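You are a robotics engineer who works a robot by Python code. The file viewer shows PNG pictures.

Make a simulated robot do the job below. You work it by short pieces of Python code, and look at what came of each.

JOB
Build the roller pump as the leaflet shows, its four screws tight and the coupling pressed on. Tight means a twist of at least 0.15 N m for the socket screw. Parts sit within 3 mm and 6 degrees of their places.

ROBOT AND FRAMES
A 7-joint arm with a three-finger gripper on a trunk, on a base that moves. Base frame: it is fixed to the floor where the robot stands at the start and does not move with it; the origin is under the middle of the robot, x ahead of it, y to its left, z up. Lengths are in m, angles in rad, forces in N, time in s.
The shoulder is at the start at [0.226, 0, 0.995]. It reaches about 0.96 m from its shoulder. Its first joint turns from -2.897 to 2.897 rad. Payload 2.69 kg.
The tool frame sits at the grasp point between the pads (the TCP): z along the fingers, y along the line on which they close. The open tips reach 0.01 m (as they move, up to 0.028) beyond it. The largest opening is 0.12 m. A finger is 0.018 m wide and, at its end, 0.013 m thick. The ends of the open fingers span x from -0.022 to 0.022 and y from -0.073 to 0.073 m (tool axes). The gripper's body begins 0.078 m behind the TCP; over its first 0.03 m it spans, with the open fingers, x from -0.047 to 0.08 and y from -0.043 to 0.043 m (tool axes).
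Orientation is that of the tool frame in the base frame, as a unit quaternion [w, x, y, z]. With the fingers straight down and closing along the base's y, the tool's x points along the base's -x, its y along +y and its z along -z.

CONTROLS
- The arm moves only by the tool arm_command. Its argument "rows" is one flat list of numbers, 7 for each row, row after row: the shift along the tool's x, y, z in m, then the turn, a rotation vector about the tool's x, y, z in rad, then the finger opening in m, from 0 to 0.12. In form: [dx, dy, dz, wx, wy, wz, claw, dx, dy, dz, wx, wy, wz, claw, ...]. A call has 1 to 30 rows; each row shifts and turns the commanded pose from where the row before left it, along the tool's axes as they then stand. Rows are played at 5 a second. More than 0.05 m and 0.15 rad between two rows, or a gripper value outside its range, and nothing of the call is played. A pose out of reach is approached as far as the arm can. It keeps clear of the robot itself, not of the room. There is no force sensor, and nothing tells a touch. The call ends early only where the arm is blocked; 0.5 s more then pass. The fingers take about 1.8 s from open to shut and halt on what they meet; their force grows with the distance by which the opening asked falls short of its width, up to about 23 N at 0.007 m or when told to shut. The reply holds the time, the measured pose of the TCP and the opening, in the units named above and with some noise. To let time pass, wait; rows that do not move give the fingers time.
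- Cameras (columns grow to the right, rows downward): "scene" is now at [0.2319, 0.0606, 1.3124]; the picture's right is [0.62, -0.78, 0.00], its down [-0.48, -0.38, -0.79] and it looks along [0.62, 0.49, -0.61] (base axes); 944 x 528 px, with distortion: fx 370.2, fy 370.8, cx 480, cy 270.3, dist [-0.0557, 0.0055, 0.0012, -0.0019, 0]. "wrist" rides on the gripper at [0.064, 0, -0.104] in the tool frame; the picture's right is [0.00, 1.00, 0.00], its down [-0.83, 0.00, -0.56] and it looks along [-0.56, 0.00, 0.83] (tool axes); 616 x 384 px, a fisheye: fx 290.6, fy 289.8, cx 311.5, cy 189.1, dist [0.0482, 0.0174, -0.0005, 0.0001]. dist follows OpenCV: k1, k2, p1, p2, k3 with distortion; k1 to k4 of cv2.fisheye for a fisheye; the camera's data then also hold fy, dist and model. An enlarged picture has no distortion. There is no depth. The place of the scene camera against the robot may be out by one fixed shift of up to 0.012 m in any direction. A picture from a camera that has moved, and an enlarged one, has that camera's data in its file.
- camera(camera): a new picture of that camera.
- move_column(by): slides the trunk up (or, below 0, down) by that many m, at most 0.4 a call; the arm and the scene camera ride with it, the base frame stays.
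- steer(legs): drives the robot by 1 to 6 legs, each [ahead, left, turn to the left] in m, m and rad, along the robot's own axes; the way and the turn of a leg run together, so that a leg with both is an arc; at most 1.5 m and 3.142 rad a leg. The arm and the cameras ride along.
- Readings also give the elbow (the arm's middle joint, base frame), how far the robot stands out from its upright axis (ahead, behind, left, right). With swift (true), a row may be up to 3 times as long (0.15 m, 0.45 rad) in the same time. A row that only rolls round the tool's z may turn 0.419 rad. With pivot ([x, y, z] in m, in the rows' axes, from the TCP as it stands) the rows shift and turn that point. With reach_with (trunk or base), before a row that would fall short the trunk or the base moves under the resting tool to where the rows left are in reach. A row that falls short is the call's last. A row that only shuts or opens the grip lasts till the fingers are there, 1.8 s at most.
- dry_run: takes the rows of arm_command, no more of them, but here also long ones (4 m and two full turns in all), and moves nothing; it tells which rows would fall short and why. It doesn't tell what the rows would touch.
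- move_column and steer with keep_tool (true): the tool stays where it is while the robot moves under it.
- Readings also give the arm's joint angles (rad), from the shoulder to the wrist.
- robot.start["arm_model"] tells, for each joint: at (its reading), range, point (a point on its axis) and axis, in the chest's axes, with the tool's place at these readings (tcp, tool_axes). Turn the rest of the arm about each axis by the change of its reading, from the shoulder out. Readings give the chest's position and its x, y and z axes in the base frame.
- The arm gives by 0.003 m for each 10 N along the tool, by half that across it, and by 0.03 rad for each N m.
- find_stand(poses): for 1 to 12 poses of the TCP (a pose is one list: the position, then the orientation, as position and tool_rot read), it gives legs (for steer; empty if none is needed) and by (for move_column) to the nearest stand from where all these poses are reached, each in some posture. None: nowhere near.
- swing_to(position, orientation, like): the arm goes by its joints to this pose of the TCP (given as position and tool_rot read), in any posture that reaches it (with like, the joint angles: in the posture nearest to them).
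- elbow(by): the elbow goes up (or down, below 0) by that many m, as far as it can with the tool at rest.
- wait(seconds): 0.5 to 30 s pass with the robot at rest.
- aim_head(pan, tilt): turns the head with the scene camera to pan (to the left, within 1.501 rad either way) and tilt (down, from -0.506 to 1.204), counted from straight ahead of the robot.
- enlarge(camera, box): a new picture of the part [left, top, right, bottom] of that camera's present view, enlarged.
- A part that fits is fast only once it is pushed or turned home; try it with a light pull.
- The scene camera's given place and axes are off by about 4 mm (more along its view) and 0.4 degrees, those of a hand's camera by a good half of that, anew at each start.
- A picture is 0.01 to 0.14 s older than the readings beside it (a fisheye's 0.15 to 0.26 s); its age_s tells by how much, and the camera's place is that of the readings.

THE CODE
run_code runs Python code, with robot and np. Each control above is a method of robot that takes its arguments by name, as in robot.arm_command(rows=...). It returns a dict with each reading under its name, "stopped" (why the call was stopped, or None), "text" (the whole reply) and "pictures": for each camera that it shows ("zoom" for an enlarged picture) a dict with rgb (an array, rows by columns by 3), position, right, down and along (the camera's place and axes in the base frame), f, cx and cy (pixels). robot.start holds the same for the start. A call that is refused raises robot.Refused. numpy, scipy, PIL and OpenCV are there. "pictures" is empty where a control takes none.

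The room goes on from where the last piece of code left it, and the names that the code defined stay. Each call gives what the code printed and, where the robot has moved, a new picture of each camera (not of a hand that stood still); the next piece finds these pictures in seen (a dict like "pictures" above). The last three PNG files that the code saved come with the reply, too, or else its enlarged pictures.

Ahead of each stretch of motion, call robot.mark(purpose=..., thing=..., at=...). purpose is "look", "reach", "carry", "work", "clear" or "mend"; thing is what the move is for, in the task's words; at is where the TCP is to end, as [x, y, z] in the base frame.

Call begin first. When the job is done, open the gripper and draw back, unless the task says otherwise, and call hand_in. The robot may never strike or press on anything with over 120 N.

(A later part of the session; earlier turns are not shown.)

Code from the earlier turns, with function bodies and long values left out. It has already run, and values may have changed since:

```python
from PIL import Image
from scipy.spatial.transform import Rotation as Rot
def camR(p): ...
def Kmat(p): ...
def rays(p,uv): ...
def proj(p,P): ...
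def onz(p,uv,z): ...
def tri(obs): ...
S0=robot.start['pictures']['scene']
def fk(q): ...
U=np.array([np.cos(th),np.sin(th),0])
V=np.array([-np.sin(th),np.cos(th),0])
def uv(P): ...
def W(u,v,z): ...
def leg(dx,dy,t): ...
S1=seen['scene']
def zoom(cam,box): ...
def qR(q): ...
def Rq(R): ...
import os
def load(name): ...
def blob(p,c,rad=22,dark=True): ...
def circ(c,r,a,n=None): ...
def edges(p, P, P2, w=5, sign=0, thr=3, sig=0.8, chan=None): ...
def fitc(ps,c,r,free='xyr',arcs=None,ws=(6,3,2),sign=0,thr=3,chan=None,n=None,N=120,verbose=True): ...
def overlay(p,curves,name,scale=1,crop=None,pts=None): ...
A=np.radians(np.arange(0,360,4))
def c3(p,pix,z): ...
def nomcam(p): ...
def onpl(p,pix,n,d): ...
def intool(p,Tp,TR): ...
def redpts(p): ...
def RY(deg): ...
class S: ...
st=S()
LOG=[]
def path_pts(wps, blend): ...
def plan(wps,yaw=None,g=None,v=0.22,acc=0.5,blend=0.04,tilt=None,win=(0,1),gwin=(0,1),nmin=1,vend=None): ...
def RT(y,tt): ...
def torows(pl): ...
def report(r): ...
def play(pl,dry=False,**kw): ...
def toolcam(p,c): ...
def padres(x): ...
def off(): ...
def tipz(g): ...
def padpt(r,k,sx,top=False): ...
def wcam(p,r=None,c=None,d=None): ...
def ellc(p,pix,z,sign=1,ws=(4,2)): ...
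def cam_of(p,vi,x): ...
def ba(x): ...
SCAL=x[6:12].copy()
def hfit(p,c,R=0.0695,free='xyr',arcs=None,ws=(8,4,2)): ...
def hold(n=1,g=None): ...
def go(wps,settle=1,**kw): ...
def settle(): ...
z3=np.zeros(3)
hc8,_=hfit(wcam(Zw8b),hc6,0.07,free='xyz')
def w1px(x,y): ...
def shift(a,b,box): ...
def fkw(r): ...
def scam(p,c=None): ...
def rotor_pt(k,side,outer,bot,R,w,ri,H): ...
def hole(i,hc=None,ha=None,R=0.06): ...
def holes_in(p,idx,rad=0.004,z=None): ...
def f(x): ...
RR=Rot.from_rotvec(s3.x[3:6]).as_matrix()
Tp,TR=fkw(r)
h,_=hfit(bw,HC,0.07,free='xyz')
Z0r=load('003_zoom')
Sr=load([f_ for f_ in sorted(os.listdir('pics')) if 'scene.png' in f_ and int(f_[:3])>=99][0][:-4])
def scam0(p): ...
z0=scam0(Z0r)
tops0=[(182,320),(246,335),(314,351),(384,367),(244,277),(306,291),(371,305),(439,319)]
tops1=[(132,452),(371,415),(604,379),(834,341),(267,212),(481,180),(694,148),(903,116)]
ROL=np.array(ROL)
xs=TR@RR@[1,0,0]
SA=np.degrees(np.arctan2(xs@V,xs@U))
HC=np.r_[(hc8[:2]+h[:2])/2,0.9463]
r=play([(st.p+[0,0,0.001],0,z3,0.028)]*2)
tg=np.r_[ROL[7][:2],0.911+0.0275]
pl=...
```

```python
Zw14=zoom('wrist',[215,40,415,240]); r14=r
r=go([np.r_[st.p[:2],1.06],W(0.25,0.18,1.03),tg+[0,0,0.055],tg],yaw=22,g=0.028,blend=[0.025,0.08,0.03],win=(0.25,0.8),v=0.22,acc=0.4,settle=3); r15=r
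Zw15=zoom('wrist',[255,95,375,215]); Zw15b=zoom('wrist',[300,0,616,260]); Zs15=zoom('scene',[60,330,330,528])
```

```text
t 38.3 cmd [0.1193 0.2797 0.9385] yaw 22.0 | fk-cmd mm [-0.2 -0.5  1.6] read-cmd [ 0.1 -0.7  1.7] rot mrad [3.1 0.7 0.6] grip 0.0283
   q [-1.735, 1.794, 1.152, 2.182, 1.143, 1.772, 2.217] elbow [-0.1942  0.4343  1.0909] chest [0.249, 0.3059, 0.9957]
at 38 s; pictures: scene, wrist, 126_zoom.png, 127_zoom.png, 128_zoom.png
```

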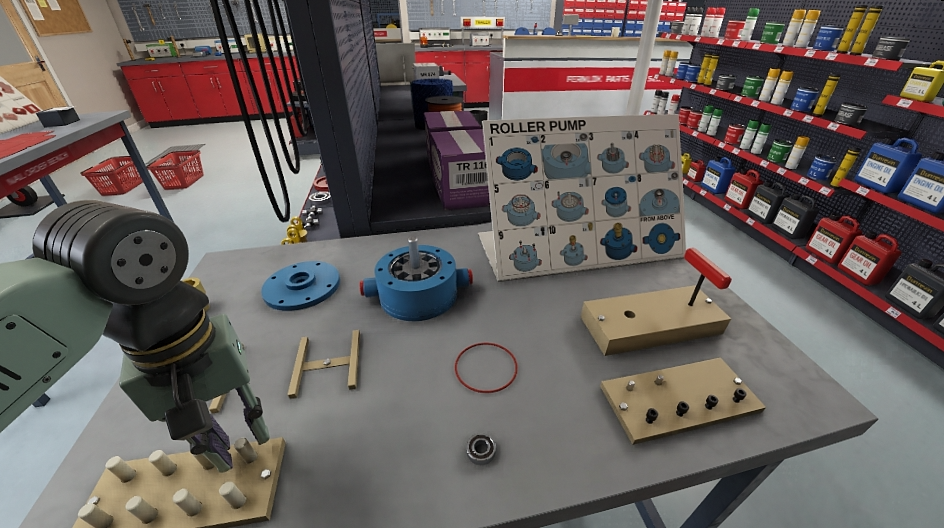

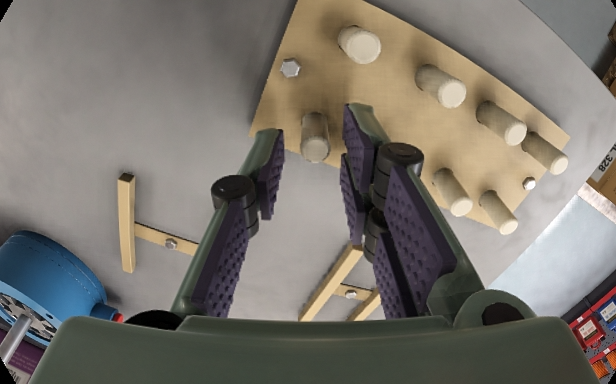

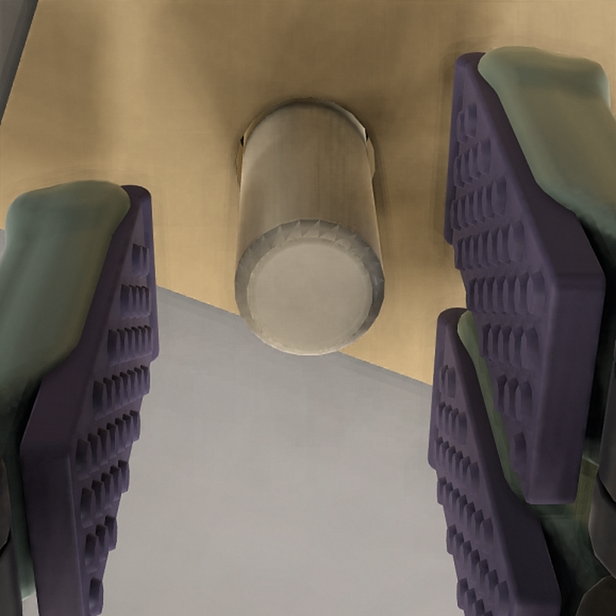

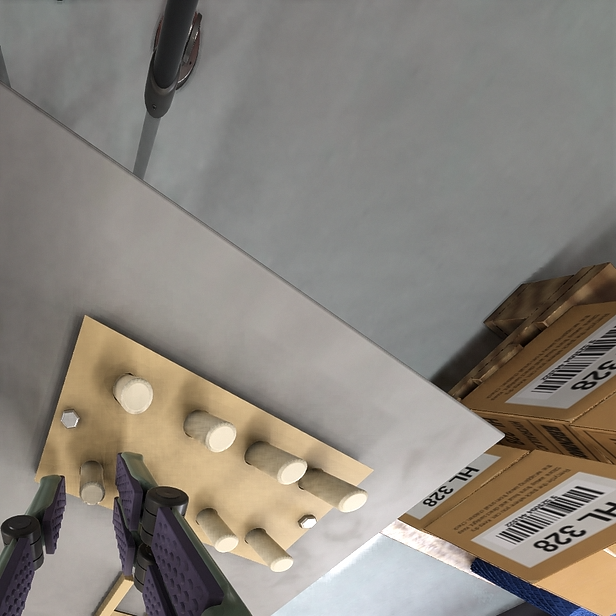

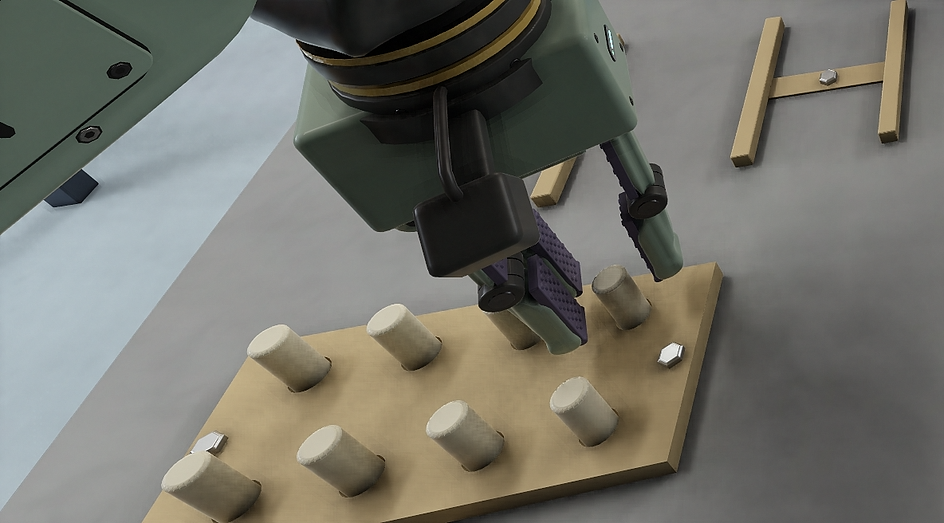

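```python
Zw15c=zoom('wrist',[320,15,480,120]); Zw15d=zoom('wrist',[420,95,580,245])
bc=wcam(Zw15c); bd=wcam(Zw15d); ba_=wcam(Zw15); s15=scam(Zs15); Tp,TR=fkw(r15)
wp={7:(ba_,(311,294))}
Wf=wcam(robot.camera(camera='wrist')['pictures']['wrist'])
for k,px in {3:(365,46),2:(455,93),1:(516,132),0:(560,163),5:(462,207),4:(509,226)}.items():
    cam=bc if k in(3,2) else bd
    P=onz(Wf,px,0.92)[0]; wp[k]=(cam,proj(cam,P)[0])
sp={7:(609,277),3:(570,396),2:(447,419),1:(319,443),0:(186,472),5:(387,320),4:(268,342)}
cs=[]
for k,(cam,px) in wp.items():
    c,r_=fitc(cam,onz(cam,px,0.92)[0],0.0059,ws=(5,3,2),sign=-1 if k!=7 else 0,thr=0.7,verbose=False)
    X,e=tri([(cam,proj(cam,c)[0]),(s15,sp[k])]); print(k,uv(c),round(r_,5),'tri',uv(X),e); cs.append((k,cam,c,r_))
overlay(ba_,[circ(cs[0][2],cs[0][3],A)],'a.png',1); overlay(bc,[circ(c[2],c[3],A) for c in cs[1:3]],'b.png',1.3); overlay(bd,[circ(c[2],c[3],A) for c in cs[3:]],'c.png',1.3)
```

```text
7 [0.117  0.2796 0.92  ] 0.00595 tri [0.1184 0.2793 0.919 ] [0.0011, 0.0011]
3 [0.0644 0.2801 0.92  ] 0.00599 tri [0.0653 0.2784 0.9214] [0.0017, 0.0017]
2 [0.065  0.3262 0.92  ] 0.00628 tri [0.065  0.3217 0.9249] [0.0014, 0.0014]
1 [0.0648 0.3709 0.92  ] 0.00605 tri [0.0645 0.3638 0.927 ] [0.0004, 0.0004]
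0 [0.0645 0.4168 0.92  ] 0.00579 tri [0.0642 0.4083 0.9261] [0.0003, 0.0003]
5 [0.1171 0.3722 0.92  ] 0.00581 tri [0.1119 0.3616 0.9296] [0.0011, 0.0011]
4 [0.1166 0.4166 0.92  ] 0.0069 tri [0.1135 0.4081 0.9261] [0.0004, 0.0004]
at 38 s; pictures: a.png, b.png, c.png
```

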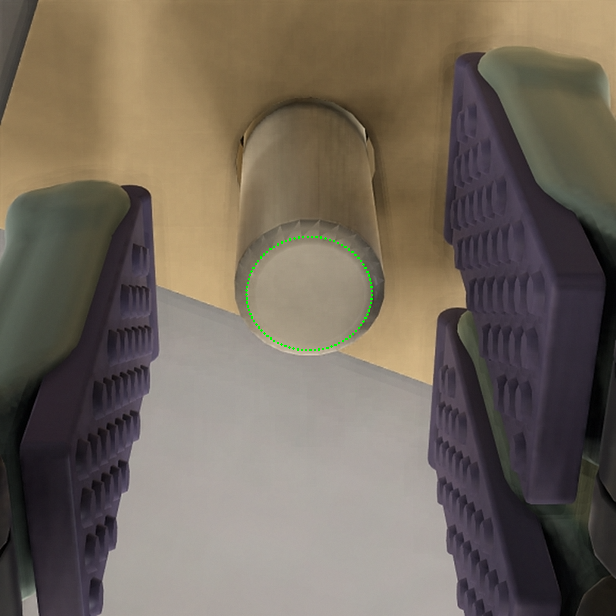

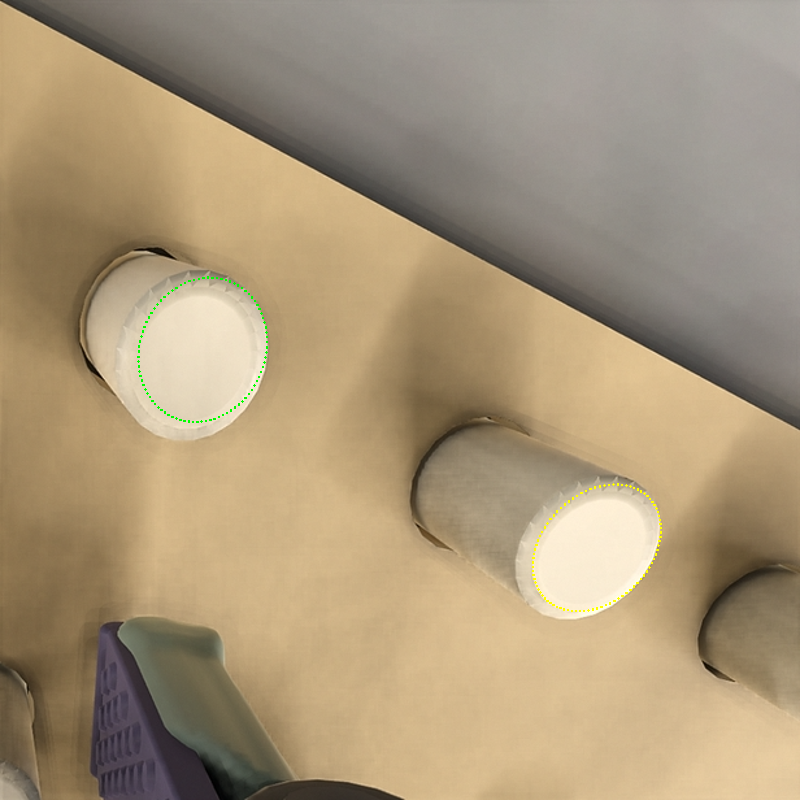

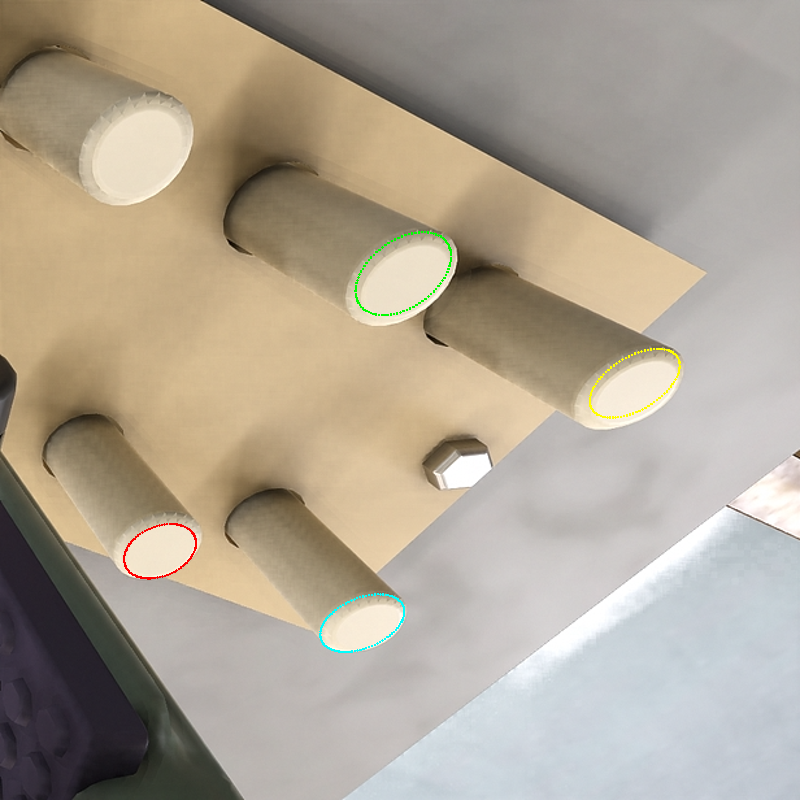

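```python
man={7:(ba_,(309.5,293.5)),3:(bc,(197/1.3,355/1.3)),2:(bc,(593/1.3,555/1.3)),1:(bd,(403/1.3,280/1.3)),0:(bd,(635/1.3,392/1.3)),5:(bd,(160/1.3,551/1.3)),4:(bd,(363/1.3,625/1.3))}
for z in (0.92,0.9225):
    print(z); print(np.array([uv(onz(man[k][0],man[k][1],z)[0]) for k in sorted(man)]))
print('outer r',c3(ba_,[(235,288),(310,219),(384,288)],0.921))
print('tool',uv(Tp))
```

```text
0.92
[[0.0654 0.4182 0.92  ]
 [0.0654 0.3716 0.92  ]
 [0.0655 0.3262 0.92  ]
 [0.0649 0.2798 0.92  ]
 [0.1167 0.4171 0.92  ]
 [0.117  0.3721 0.92  ]
 [0.1168 0.2795 0.92  ]]
0.9225
[[0.0653 0.4149 0.9225]
 [0.0653 0.3692 0.9225]
 [0.0654 0.3248 0.9225]
 [0.0648 0.2793 0.9225]
 [0.1156 0.4138 0.9225]
 [0.1159 0.3698 0.9225]
 [0.1157 0.279  0.9225]]
outer r (array([0.5544, 0.6146, 0.921 ]), np.float64(0.006995838304842012))
tool [0.1191 0.2792 0.9401]
at 38 s; pictures: none, as the robot has not moved
```

```python
ROL=np.array([W(u,0.2793+0.0452*(3-j),0.9225) for u in (0.0653,0.1157) for j in range(4)])
def slot(phi,rad=0.0305,z=0.9457): a=np.radians(phi+SA-180); return np.r_[HC[:2],z]+rad*(np.cos(a)*U+np.sin(a)*V)
p1=st.p+np.r_[(ROL[7]-Tp)[:2],0]
r=play([(p1,22,z3,0.028),(p1,22,z3,0.004),(p1,22,z3,0.004),(p1,22,z3,0.004)])
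Zw16=zoom('wrist',[255,95,375,215]); r16=r
def carry_roller(phi,yaw):
    s_=slot(phi); hov=np.r_[s_[:2],1.012]
    robot.mark(purpose='carry',thing='roller',at=[s_[0],s_[1],0.977])
    mid=st.p*0.5+hov*0.5; mid[2]=1.065
    return go([np.r_[st.p[:2],1.01],mid,np.r_[hov[:2],1.078],hov],yaw=yaw,blend=[0.035,0.1,0.025],win=(0.2,0.8),v=0.24,acc=0.45,settle=3)
r=carry_roller(180,22); r17=r
Zw17=zoom('wrist',[255,70,375,190]); Zw17b=zoom('wrist',[190,10,440,240]); Zs17=zoom('scene',[350,205,490,305])
```

```text
t 39.6 cmd [0.1159 0.2798 0.9385] yaw 22.0 | fk-cmd mm [ 0.1 -1.2  3.4] read-cmd [1.1 0.5 1.6] rot mrad [ 5.2 -0.4 -1.5] grip 0.0127
   q [-1.747, 1.805, 1.148, 2.189, 1.133, 1.765, 2.222] elbow [-0.2015  0.4324  1.0911] chest [0.2484, 0.3043, 0.9951] 
t 42.9 cmd [0.3596 0.0626 1.012 ] yaw 22.0 | fk-cmd mm [-1.9 -1.7  2.4] read-cmd [ 0.8 -0.2  1.4] rot mrad [ 3.3  1.  -2.4] grip 0.0127
   q [-0.764, 2.042, 1.419, 1.435, 1.117, 1.77, 2.005] elbow [0.0831 0.2818 1.1657] chest [0.2484, 0.3043, 0.9955]
at 43 s; pictures: scene, wrist, 136_zoom.png, 137_zoom.png, 138_zoom.png
```

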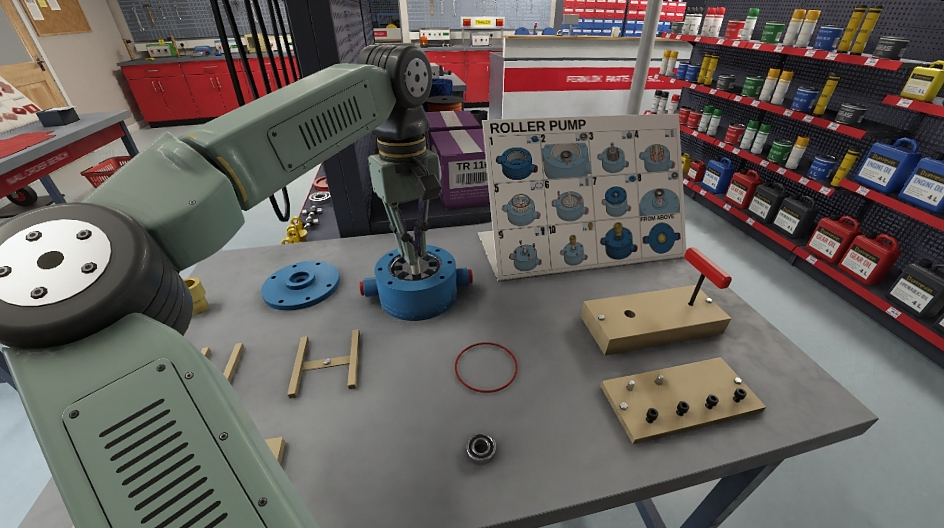

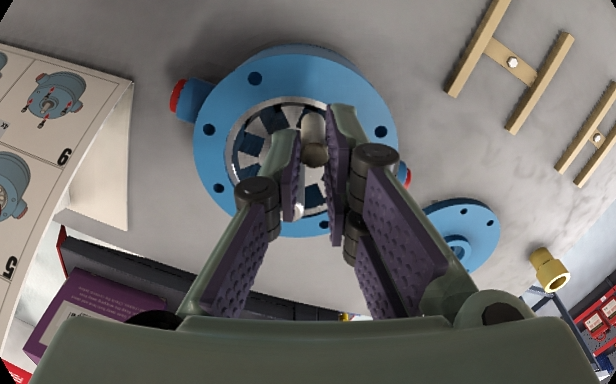

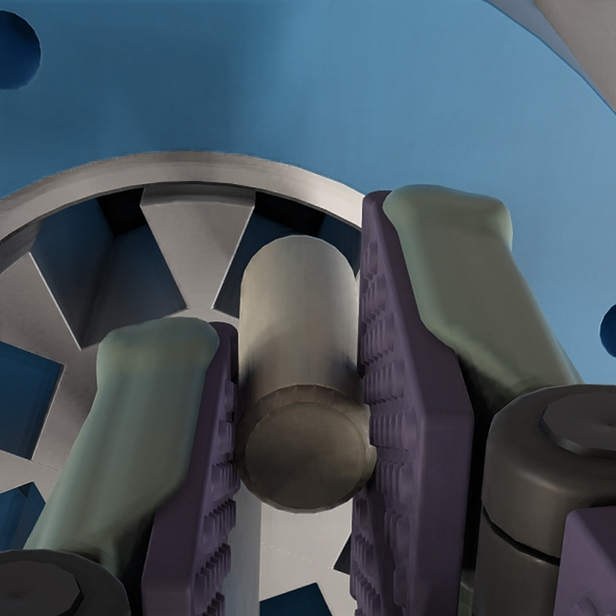

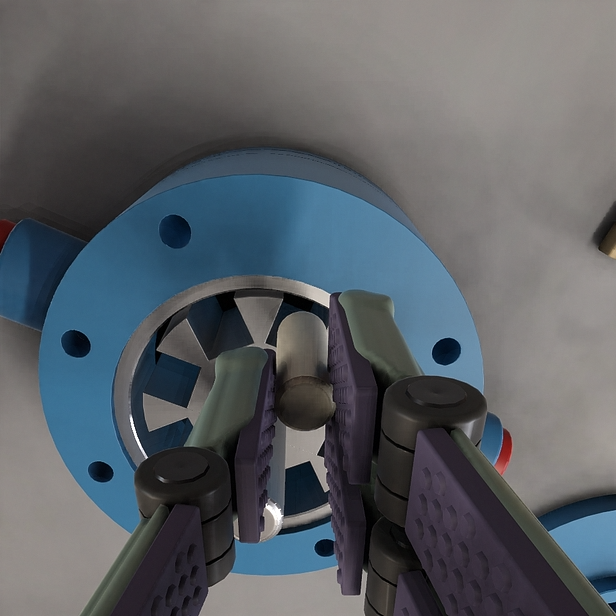

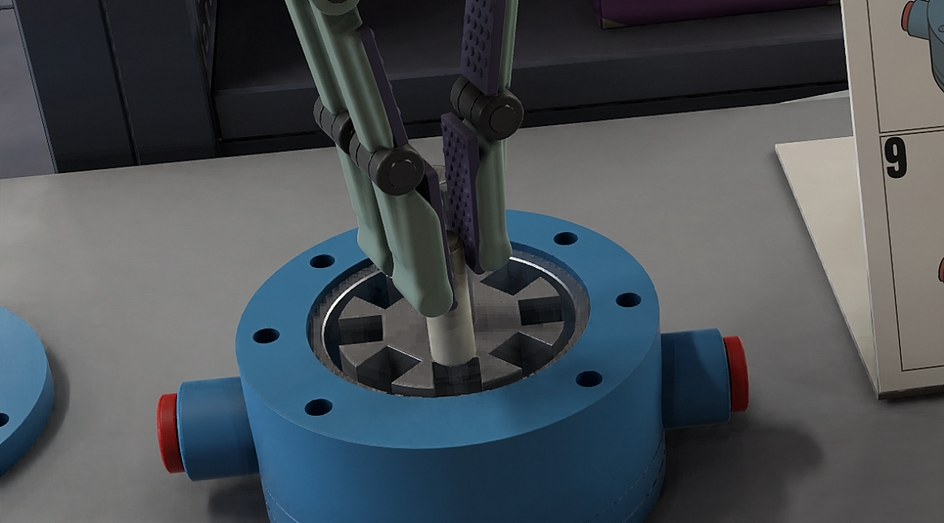

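```python
def regw(pb,r=None,quiet=False):
    """offset that puts the wrist camera into the housing's frame"""
    h,_=fitc(wcam(pb,r),HC,0.07,free='xyz',ws=(10,4,2),chan=[-1,0,1],thr=4,sign=-1,verbose=not quiet); return HC-h
def shifted(p,d): q=dict(p); q['position']=p['position']+d; return q
def regs(ps,idx=(0,1,4,5)):
    s_=scam(ps); hs=holes_in(s_,idx); return shifted(s_,np.mean([hole(i)-hs[i][1] for i in hs],axis=0))
def rotor_w(k,side,outer,sa,z=0.9457,R=0.038,w=0.0155,ri=0.0227):
    a=np.radians(sa+45*k); rr=np.sqrt(R*R-w*w/4) if outer else ri
    return np.r_[HC[:2],z]+(rr*np.cos(a)-side*w/2*np.sin(a))*U+(rr*np.sin(a)+side*w/2*np.cos(a))*V
def slotlines(sa,ks=range(8)):
    out=[]
    for k in ks:
        a,b_,c,d=rotor_w(k,1,1,sa),rotor_w(k,1,0,sa),rotor_w(k,-1,0,sa),rotor_w(k,-1,1,sa)
        out+= [np.linspace(a,b_,10),np.linspace(b_,c,10),np.linspace(c,d,10)]
    return np.vstack(out)
dw=regw(Zw17b); cw=shifted(wcam(Zw17),dw); cs_=regs(Zs17); Tp,TR=fkw(r17); Tp=Tp+dw
print('tool',uv(Tp),'slot',uv(slot(180)))
ct,rt=fitc(cw,Tp+TR@[0,0.0006,0.019],0.007,free='xy',arcs=[(-80+22,80+22)],ws=(12,5,2),thr=1); print('top in tool',TR.T@(ct-Tp))
cb,rb=fitc(cw,Tp+TR@[0,0.0006,0.060],0.007,free='xy',arcs=[(180+22-85,180+22+85)],ws=(12,5,2),sign=-1); print('bottom in tool',TR.T@(cb-Tp))
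cb2,rb=fitc([cw,cs_],cb,0.007,free='xyz',arcs=[[(180+22-85,180+22+85)],[(100,260)]],ws=(5,3,2),sign=-1); print('bottom in tool',TR.T@(cb2-Tp))
overlay(cw,[circ(cb2,0.007,A),circ(ct,0.007,A),slotlines(SA-180)],'a.png',1.5); overlay(cs_,[circ(cb2,0.007,A),circ(ct,0.007,A),slotlines(SA-180)],'b.png',3,(300,200,610,410))
```

```text
uvz [0.3898 0.0608 0.946 ] r 0.07000 n 83 med 0.18 inl 0.99
tool [0.358  0.0624 1.0147] slot [0.3596 0.0626 0.9457]
uvz [0.3581 0.0633 0.9957] r 0.00700 n 51 med 0.19 inl 0.96
top in tool [-0.0004  0.0007  0.019 ]
uvz [0.3577 0.0627 0.9547] r 0.00700 n 54 med 0.13 inl 1.00
bottom in tool [0.0002 0.0002 0.06  ]
uvz [0.3577 0.0627 0.9548] r 0.00700 n 104 med 0.24 inl 0.89
bottom in tool [0.0002 0.0002 0.0599]
at 43 s; pictures: a.png, b.png
```

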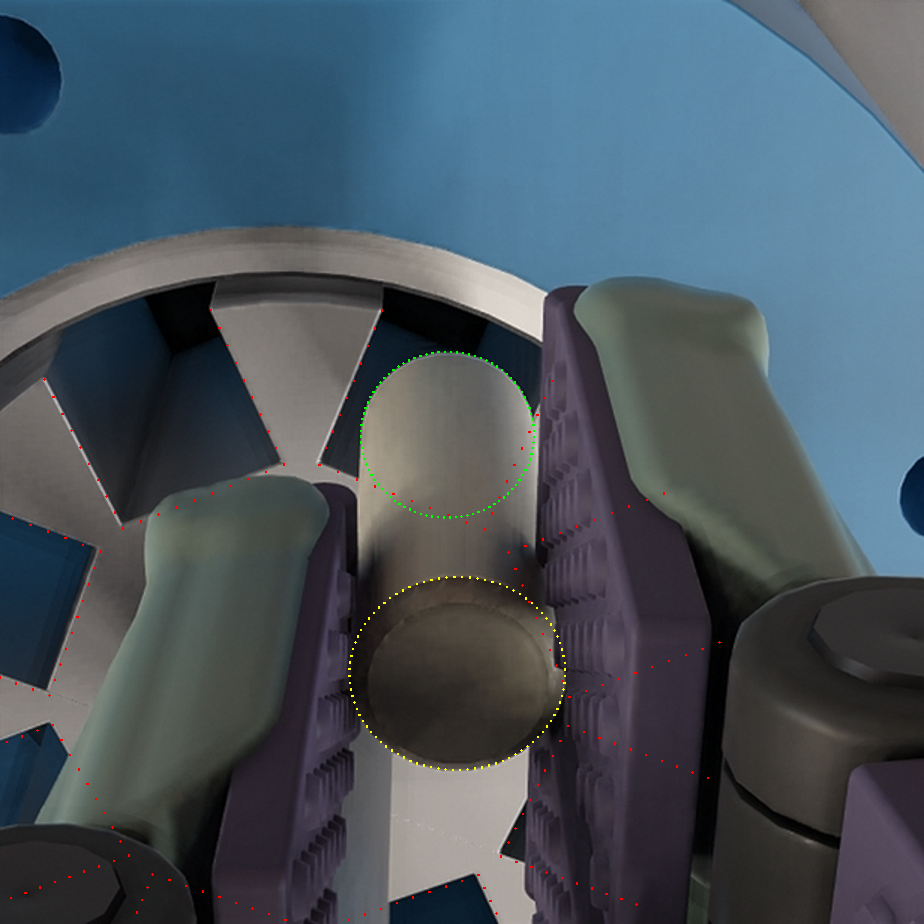

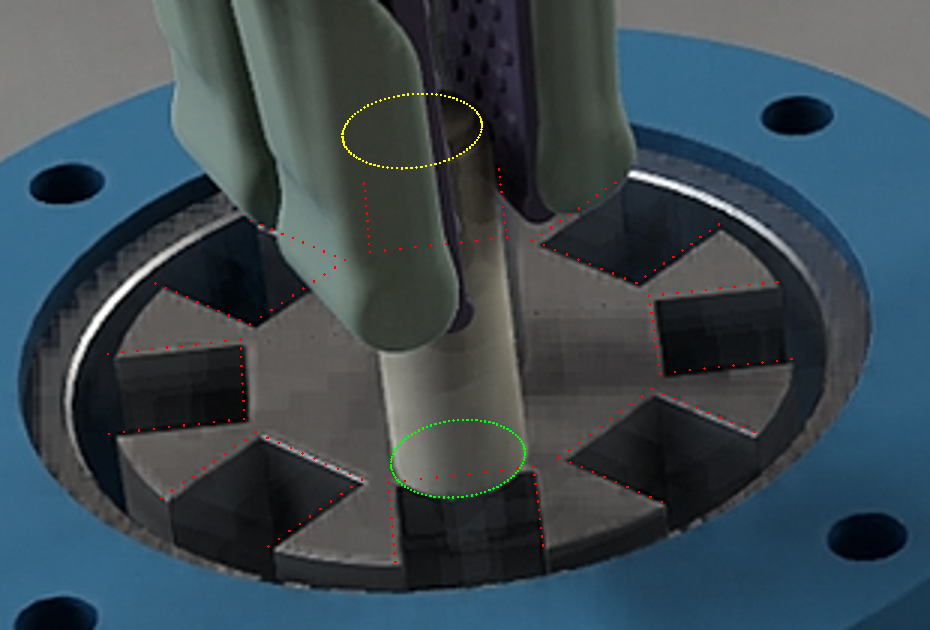

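```python
d=slot(180)-cb2; d[2]=0; t=st.p+d; dz=0.9768-Tp[2]
r=go([t-[0,0,0.004],t+[0,0,dz]],v=0.06,acc=0.15,blend=0.003,settle=2)
Zw18=zoom('wrist',[255,70,375,190]); Zs18=zoom('scene',[350,205,490,305])
print(shift(Zw17,Zw18,(240,380,380,520)))
```

```text
t 44.6 cmd [0.3616 0.0626 0.9741] yaw 22.0 | fk-cmd mm [-0.7 -1.9  0.4] read-cmd [-0.1 -0.5 -0.5] rot mrad [ 3.7  0.  -0.9] grip 0.0127
   q [-0.775, 1.991, 1.454, 1.497, 1.159, 1.71, 1.981] elbow [0.0842 0.2879 1.1497] chest [0.2484, 0.3044, 0.9955] 
[-0.52 -0.09]
at 45 s; pictures: scene, wrist, 141_zoom.png, 142_zoom.png
```

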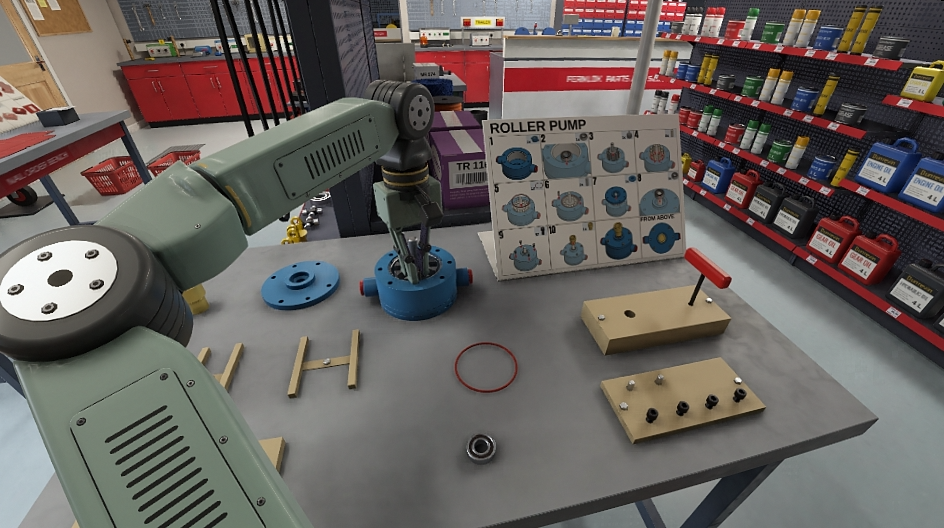

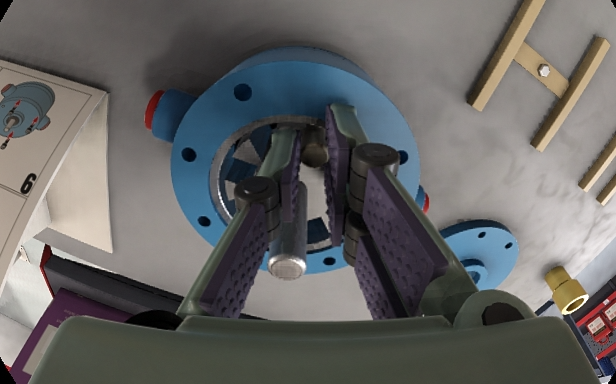

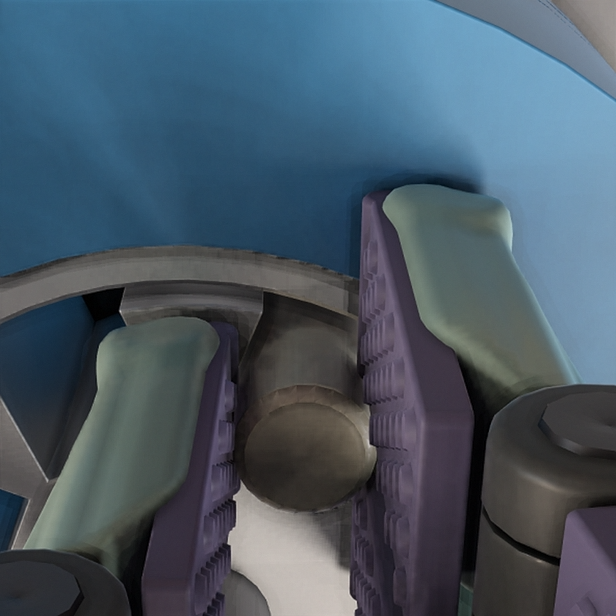

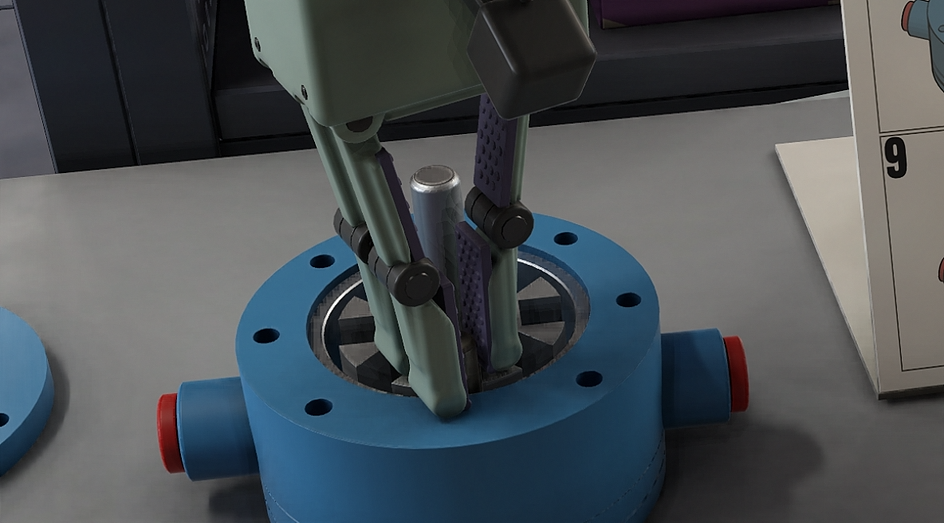

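```python
def release_roller():
    robot.mark(purpose='clear',thing='roller',at=[st.p[0],st.p[1],1.04])
    p=st.p+[0,0,0.001]
    return play([(p,st.yaw,st.tilt,0.02)]*3)
def fetch_roller(k,yaw):
    tg=np.r_[ROL[k][:2],0.938]+0.0005*V
    robot.mark(purpose='reach',thing='roller',at=tg.tolist())
    mid=st.p*0.5+tg*0.5; mid[2]=1.04
    pl=plan([np.r_[st.p[:2],1.065],mid,tg+[0,0,0.05],tg],yaw=yaw,g=0.028,blend=[0.025,0.1,0.03],win=(0.25,0.8),gwin=(0.3,0.7),v=0.24,acc=0.45)
    e=pl[-1]
    return play(pl+[e]+[(e[0],e[1],e[2],0.004)]*3)
r=release_roller()
Zw19=zoom('wrist',[255,70,375,190])
r=fetch_roller(6,22); rp=r
Zw20=zoom('wrist',[255,70,375,190]); Zs20=zoom('scene',[350,205,490,305])
```

```text
t 45.6 cmd [0.3616 0.0626 0.9751] yaw 22.0 | fk-cmd mm [-0.6 -1.3  0.6] read-cmd [ 0.1 -0.8 -0.9] rot mrad [ 4.   0.8 -0.5] grip 0.0195
   q [-0.775, 1.993, 1.454, 1.494, 1.157, 1.712, 1.983] elbow [0.0842 0.2879 1.1497] chest [0.2484, 0.3043, 0.9955] 
t 49.9 cmd [0.1157 0.325  0.938 ] yaw 22.0 | fk-cmd mm [-0.  -0.4  1.5] read-cmd [ 0.4 -0.1 -0.3] rot mrad [1.1 1.4 0.8] grip 0.0123
   q [-1.801, 1.798, 1.187, 2.108, 1.173, 1.772, 2.363] elbow [-0.2194  0.4296  1.0899] chest [0.25, 0.3056, 0.994]
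at 50 s; pictures: scene, wrist, 145_zoom.png, 147_zoom.png, 148_zoom.png
```

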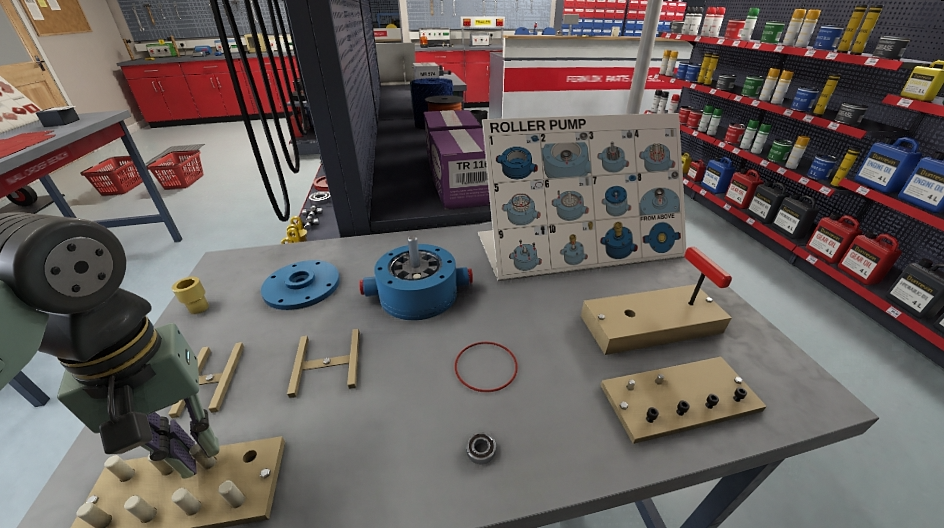

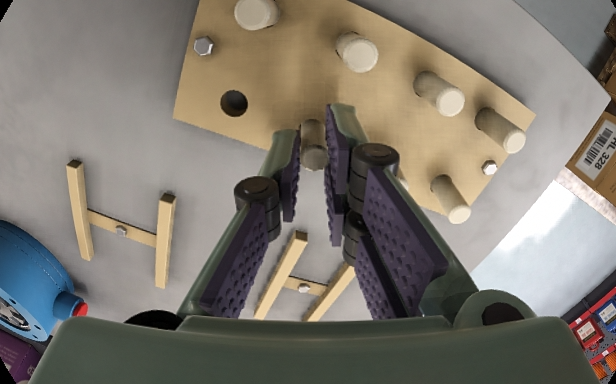

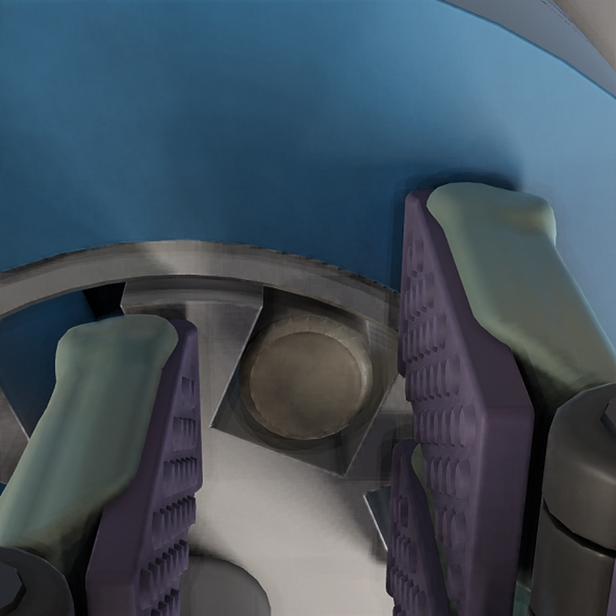

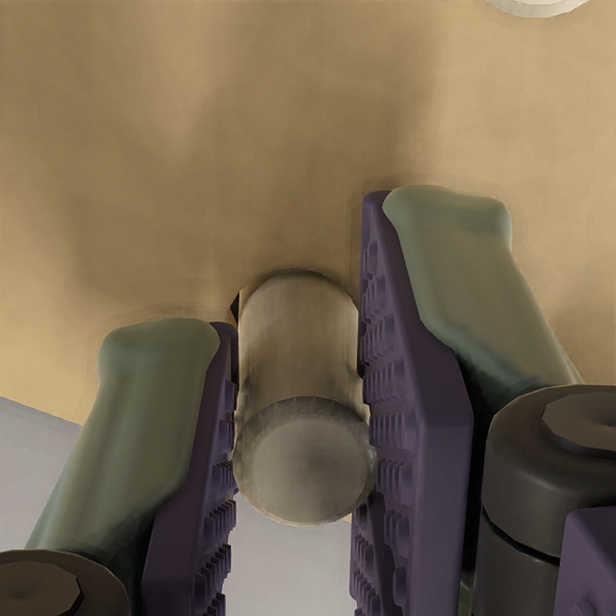

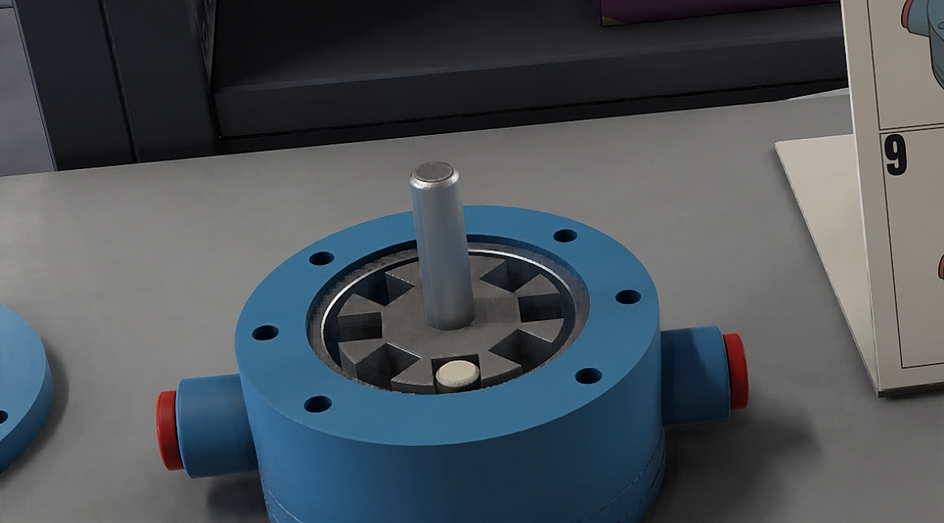

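```python
print([(l[2]['trunk travel left (down, up)'],l[2]['chest position'][2]) for l in LOG[-12:]])
def look_roller(phi,zb=0.060,show=True):
    global SA
    pa=zoom('wrist',[255,70,375,190]); pb=zoom('wrist',[180,0,450,250]); ps=zoom('scene',[350,205,490,305])
    dw=regw(pb); cw=shifted(wcam(pa),dw); Tp,TR=fkw(st.r); Tp=Tp+dw; y=st.yaw
    ct,_=fitc(cw,Tp+TR@[0,0.0006,0.018],0.007,free='xy',arcs=[(y-80,y+80)],ws=(14,5,2),thr=1)
    tt=TR.T@(ct-Tp); ztop=0.018+(tt[0]+0.0004)/0.062*0.121   # top assumed in the V at x=-0.4 mm
    zb=ztop+0.041
    cb,_=fitc(cw,Tp+TR@[0,0.0003,zb],0.007,free='xy',arcs=[(180+y-80,180+y+80)],ws=(14,5,2),sign=-1,thr=1)
    print('top',tt,'ztop %.4f'%ztop,'bottom in tool',TR.T@(cb-Tp),'slot-bottom mm',np.round(1e3*(uv(slot(phi))-uv(cb)),1))
    cb_=shifted(wcam(pb),dw)
    overlay(cw,[circ(cb,0.007,A),circ(ct,0.007,A),slotlines(SA-180)],'a.png',1.2)
    try:
        cs_=regs(ps,idx=(0,5)); overlay(cs_,[circ(cb,0.007,A),circ(ct,0.007,A),slotlines(SA-180)],'b.png',2.5,(280,130,630,410))
    except Exception as e: print(e)
    return cb,Tp
r=carry_roller(45,22)
cb,Tp=look_roller(45)
```

```text
[([-0.572, 0.041], 0.9965), ([-0.572, 0.041], 0.9965), ([-0.572, 0.041], 0.9967), ([-0.572, 0.041], 0.9966), ([-0.572, 0.041], 0.9967), ([-0.572, 0.041], 0.9952), ([-0.572, 0.041], 0.9957), ([-0.572, 0.041], 0.9951), ([-0.572, 0.041], 0.9955), ([-0.572, 0.041], 0.9955), ([-0.572, 0.041], 0.9955), ([-0.572, 0.041], 0.994)]
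t 53.4 cmd [0.4119 0.0837 1.012 ] yaw 22.0 | fk-cmd mm [-0.4 -3.   0. ] read-cmd [ 0.6 -2.  -2.4] rot mrad [ 2.  -1.3 -0.5] grip 0.0123
   q [-0.651, 2.009, 1.485, 1.189, 1.189, 1.803, 2.154] elbow [0.107  0.2522 1.1515] chest [0.2475, 0.3042, 0.9956] 
uvz [0.3902 0.0609 0.9467] r 0.07000 n 68 med 0.09 inl 1.00
uvz [0.4124 0.0834 0.9936] r 0.00700 n 51 med 0.39 inl 0.76
uvz [0.411  0.0822 0.9545] r 0.00700 n 53 med 0.11 inl 1.00
top [-0.0014  0.0008  0.018 ] ztop 0.0161 bottom in tool [0.0005 0.0002 0.0571] slot-bottom mm [ 0.9  1.5 -8.8]
at 53 s; pictures: scene, wrist, a.png, b.png
```

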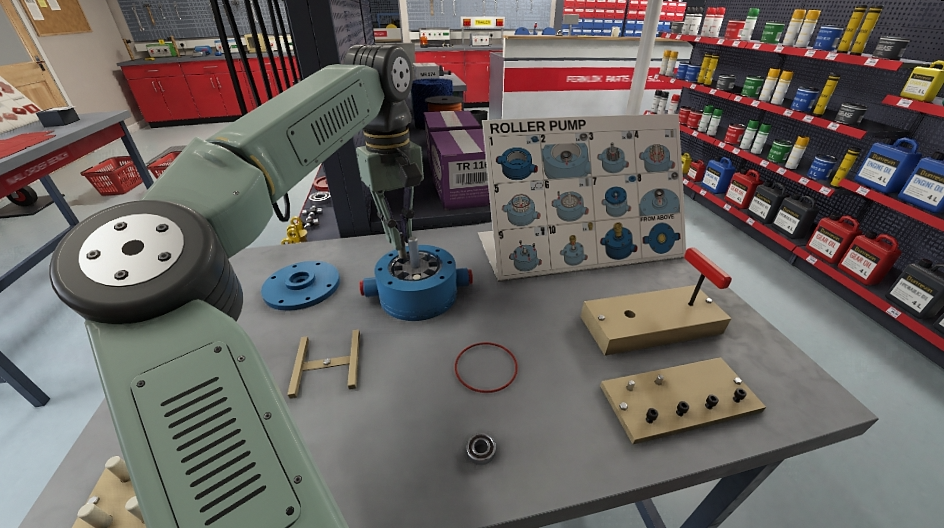

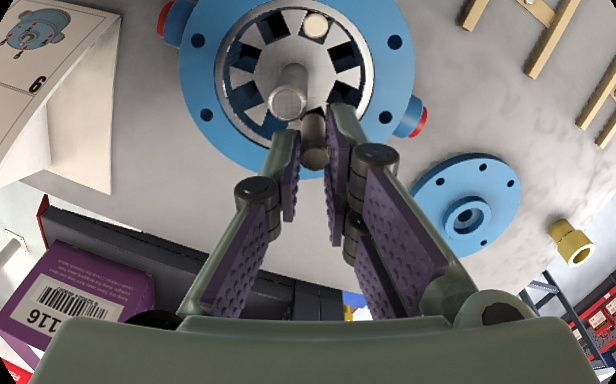

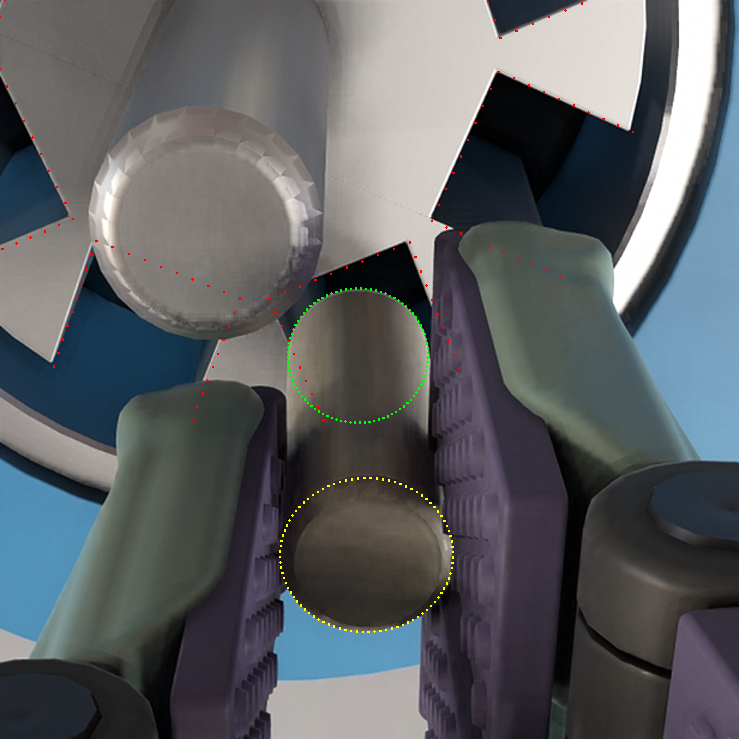

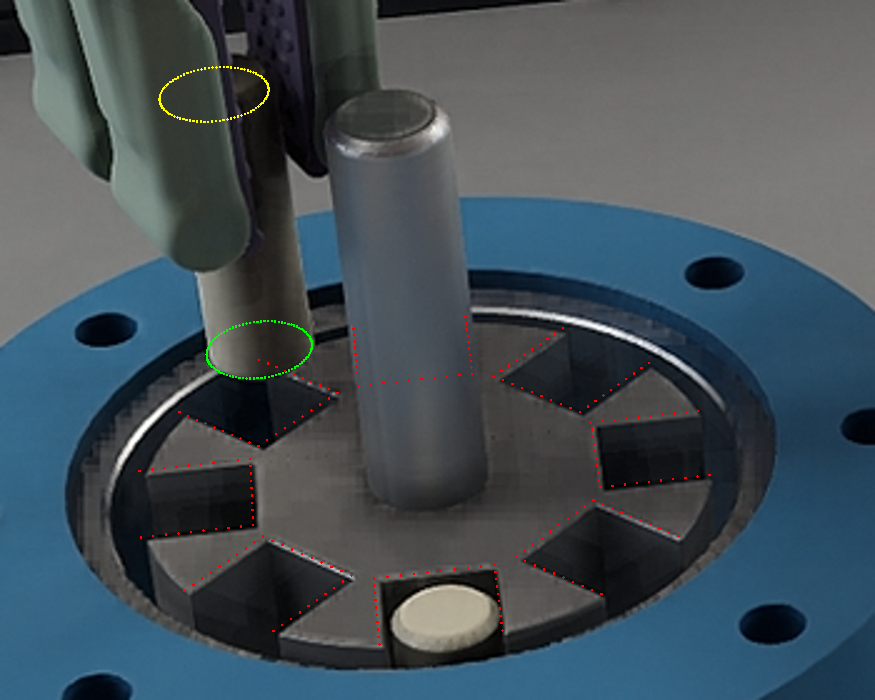

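```python
def insert_roller(phi,cb,Tp,rad=0.0305):
    pa=zoom('wrist',[255,70,375,190])
    d=slot(phi,rad)-cb; d[2]=0; t=st.p+d; zt=np.clip(st.p[2]+0.9768-Tp[2],0.9745,0.977)
    r=go([t-[0,0,0.004],np.r_[t[:2],zt]],v=0.06,acc=0.15,blend=0.003,settle=1)
    pb=zoom('wrist',[255,70,375,190]); Tp2,TR2=fkw(r); y=st.yaw
    out=[]
    for p in (pa,pb):
        ct,_=fitc(wcam(p),Tp2+TR2@[-0.001,0.0006,0.018],0.007,free='xy',arcs=[(y-80,y+80)],ws=(14,5,2),thr=1,verbose=False); out.append(TR2.T@(ct-Tp2))
    mv=np.linalg.norm(out[1]-out[0]); print('top moved in grip mm %.1f'%(mv*1e3),out)
    return mv<0.0012 and not r['stopped'] and Tp2[2]-st.p[2]<0.004
if insert_roller(45,cb,Tp,0.031):
    release_roller(); fetch_roller(5,67); carry_roller(225,67); cb,Tp=look_roller(225)
```

```text
t 55.1 cmd [0.4132 0.0855 0.977 ] yaw 22.0 | fk-cmd mm [-0.2 -0.4 -0.2] read-cmd [ 0.1 -0.6 -1.2] rot mrad [1.6 0.4 0.9] grip 0.0123
   q [-0.679, 1.963, 1.504, 1.253, 1.215, 1.751, 2.135] elbow [0.1073 0.2645 1.1367] chest [0.2475, 0.3041, 0.9956] 
top moved in grip mm 0.0 [array([-0.0014,  0.0008,  0.018 ]), array([-0.0014,  0.0008,  0.018 ])]
t 56.0 cmd [0.4132 0.0855 0.978 ] yaw 22.0 | fk-cmd mm [-0.  -0.6  1.6] read-cmd [ 0.9 -0.6  0.8] rot mrad [ 1.8 -0.7  1.8] grip 0.0194
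   q [-0.677, 1.967, 1.503, 1.248, 1.213, 1.754, 2.136] elbow [0.1089 0.2618 1.1355] chest [0.2475, 0.3042, 0.9956] 
t 60.5 cmd [0.1157 0.3702 0.938 ] yaw 67.0 | fk-cmd mm [-2.  -2.5  1. ] read-cmd [-0.7 -1.8 -1.9] rot mrad [ 1.8 -2.9 -2.4] grip 0.0135
   q [-1.857, 1.841, 1.244, 2.025, 1.183, 1.73, 1.728] elbow [-0.2356  0.4208  1.1018] chest [0.2476, 0.3041, 0.9951] 
t 64.0 cmd [0.3683 0.041  1.012 ] yaw 67.0 | fk-cmd mm [-0.1 -2.  -0.2] read-cmd [ 2.1 -0.5 -1.6] rot mrad [ 3.4 -1.9 -2.2] grip 0.0135
   q [-0.691, 2.009, 1.408, 1.391, 1.162, 1.794, 1.19] elbow [0.0982 0.2618 1.1537] chest [0.2501, 0.3041, 0.9964] 
uvz [0.3905 0.0609 0.9451] r 0.07000 n 76 med 0.08 inl 0.99
uvz [0.3674 0.0422 0.995 ] r 0.00700 n 25 med 0.62 inl 0.68
uvz [0.3693 0.0415 0.956 ] r 0.00700 n 53 med 0.14 inl 0.98
top [-0.0014  0.0011  0.018 ] ztop 0.0160 bottom in tool [-0.0014 -0.0008  0.057 ] slot-bottom mm [ -0.9  -0.6 -10.3]
at 64 s; pictures: scene, wrist, a.png, b.png
```

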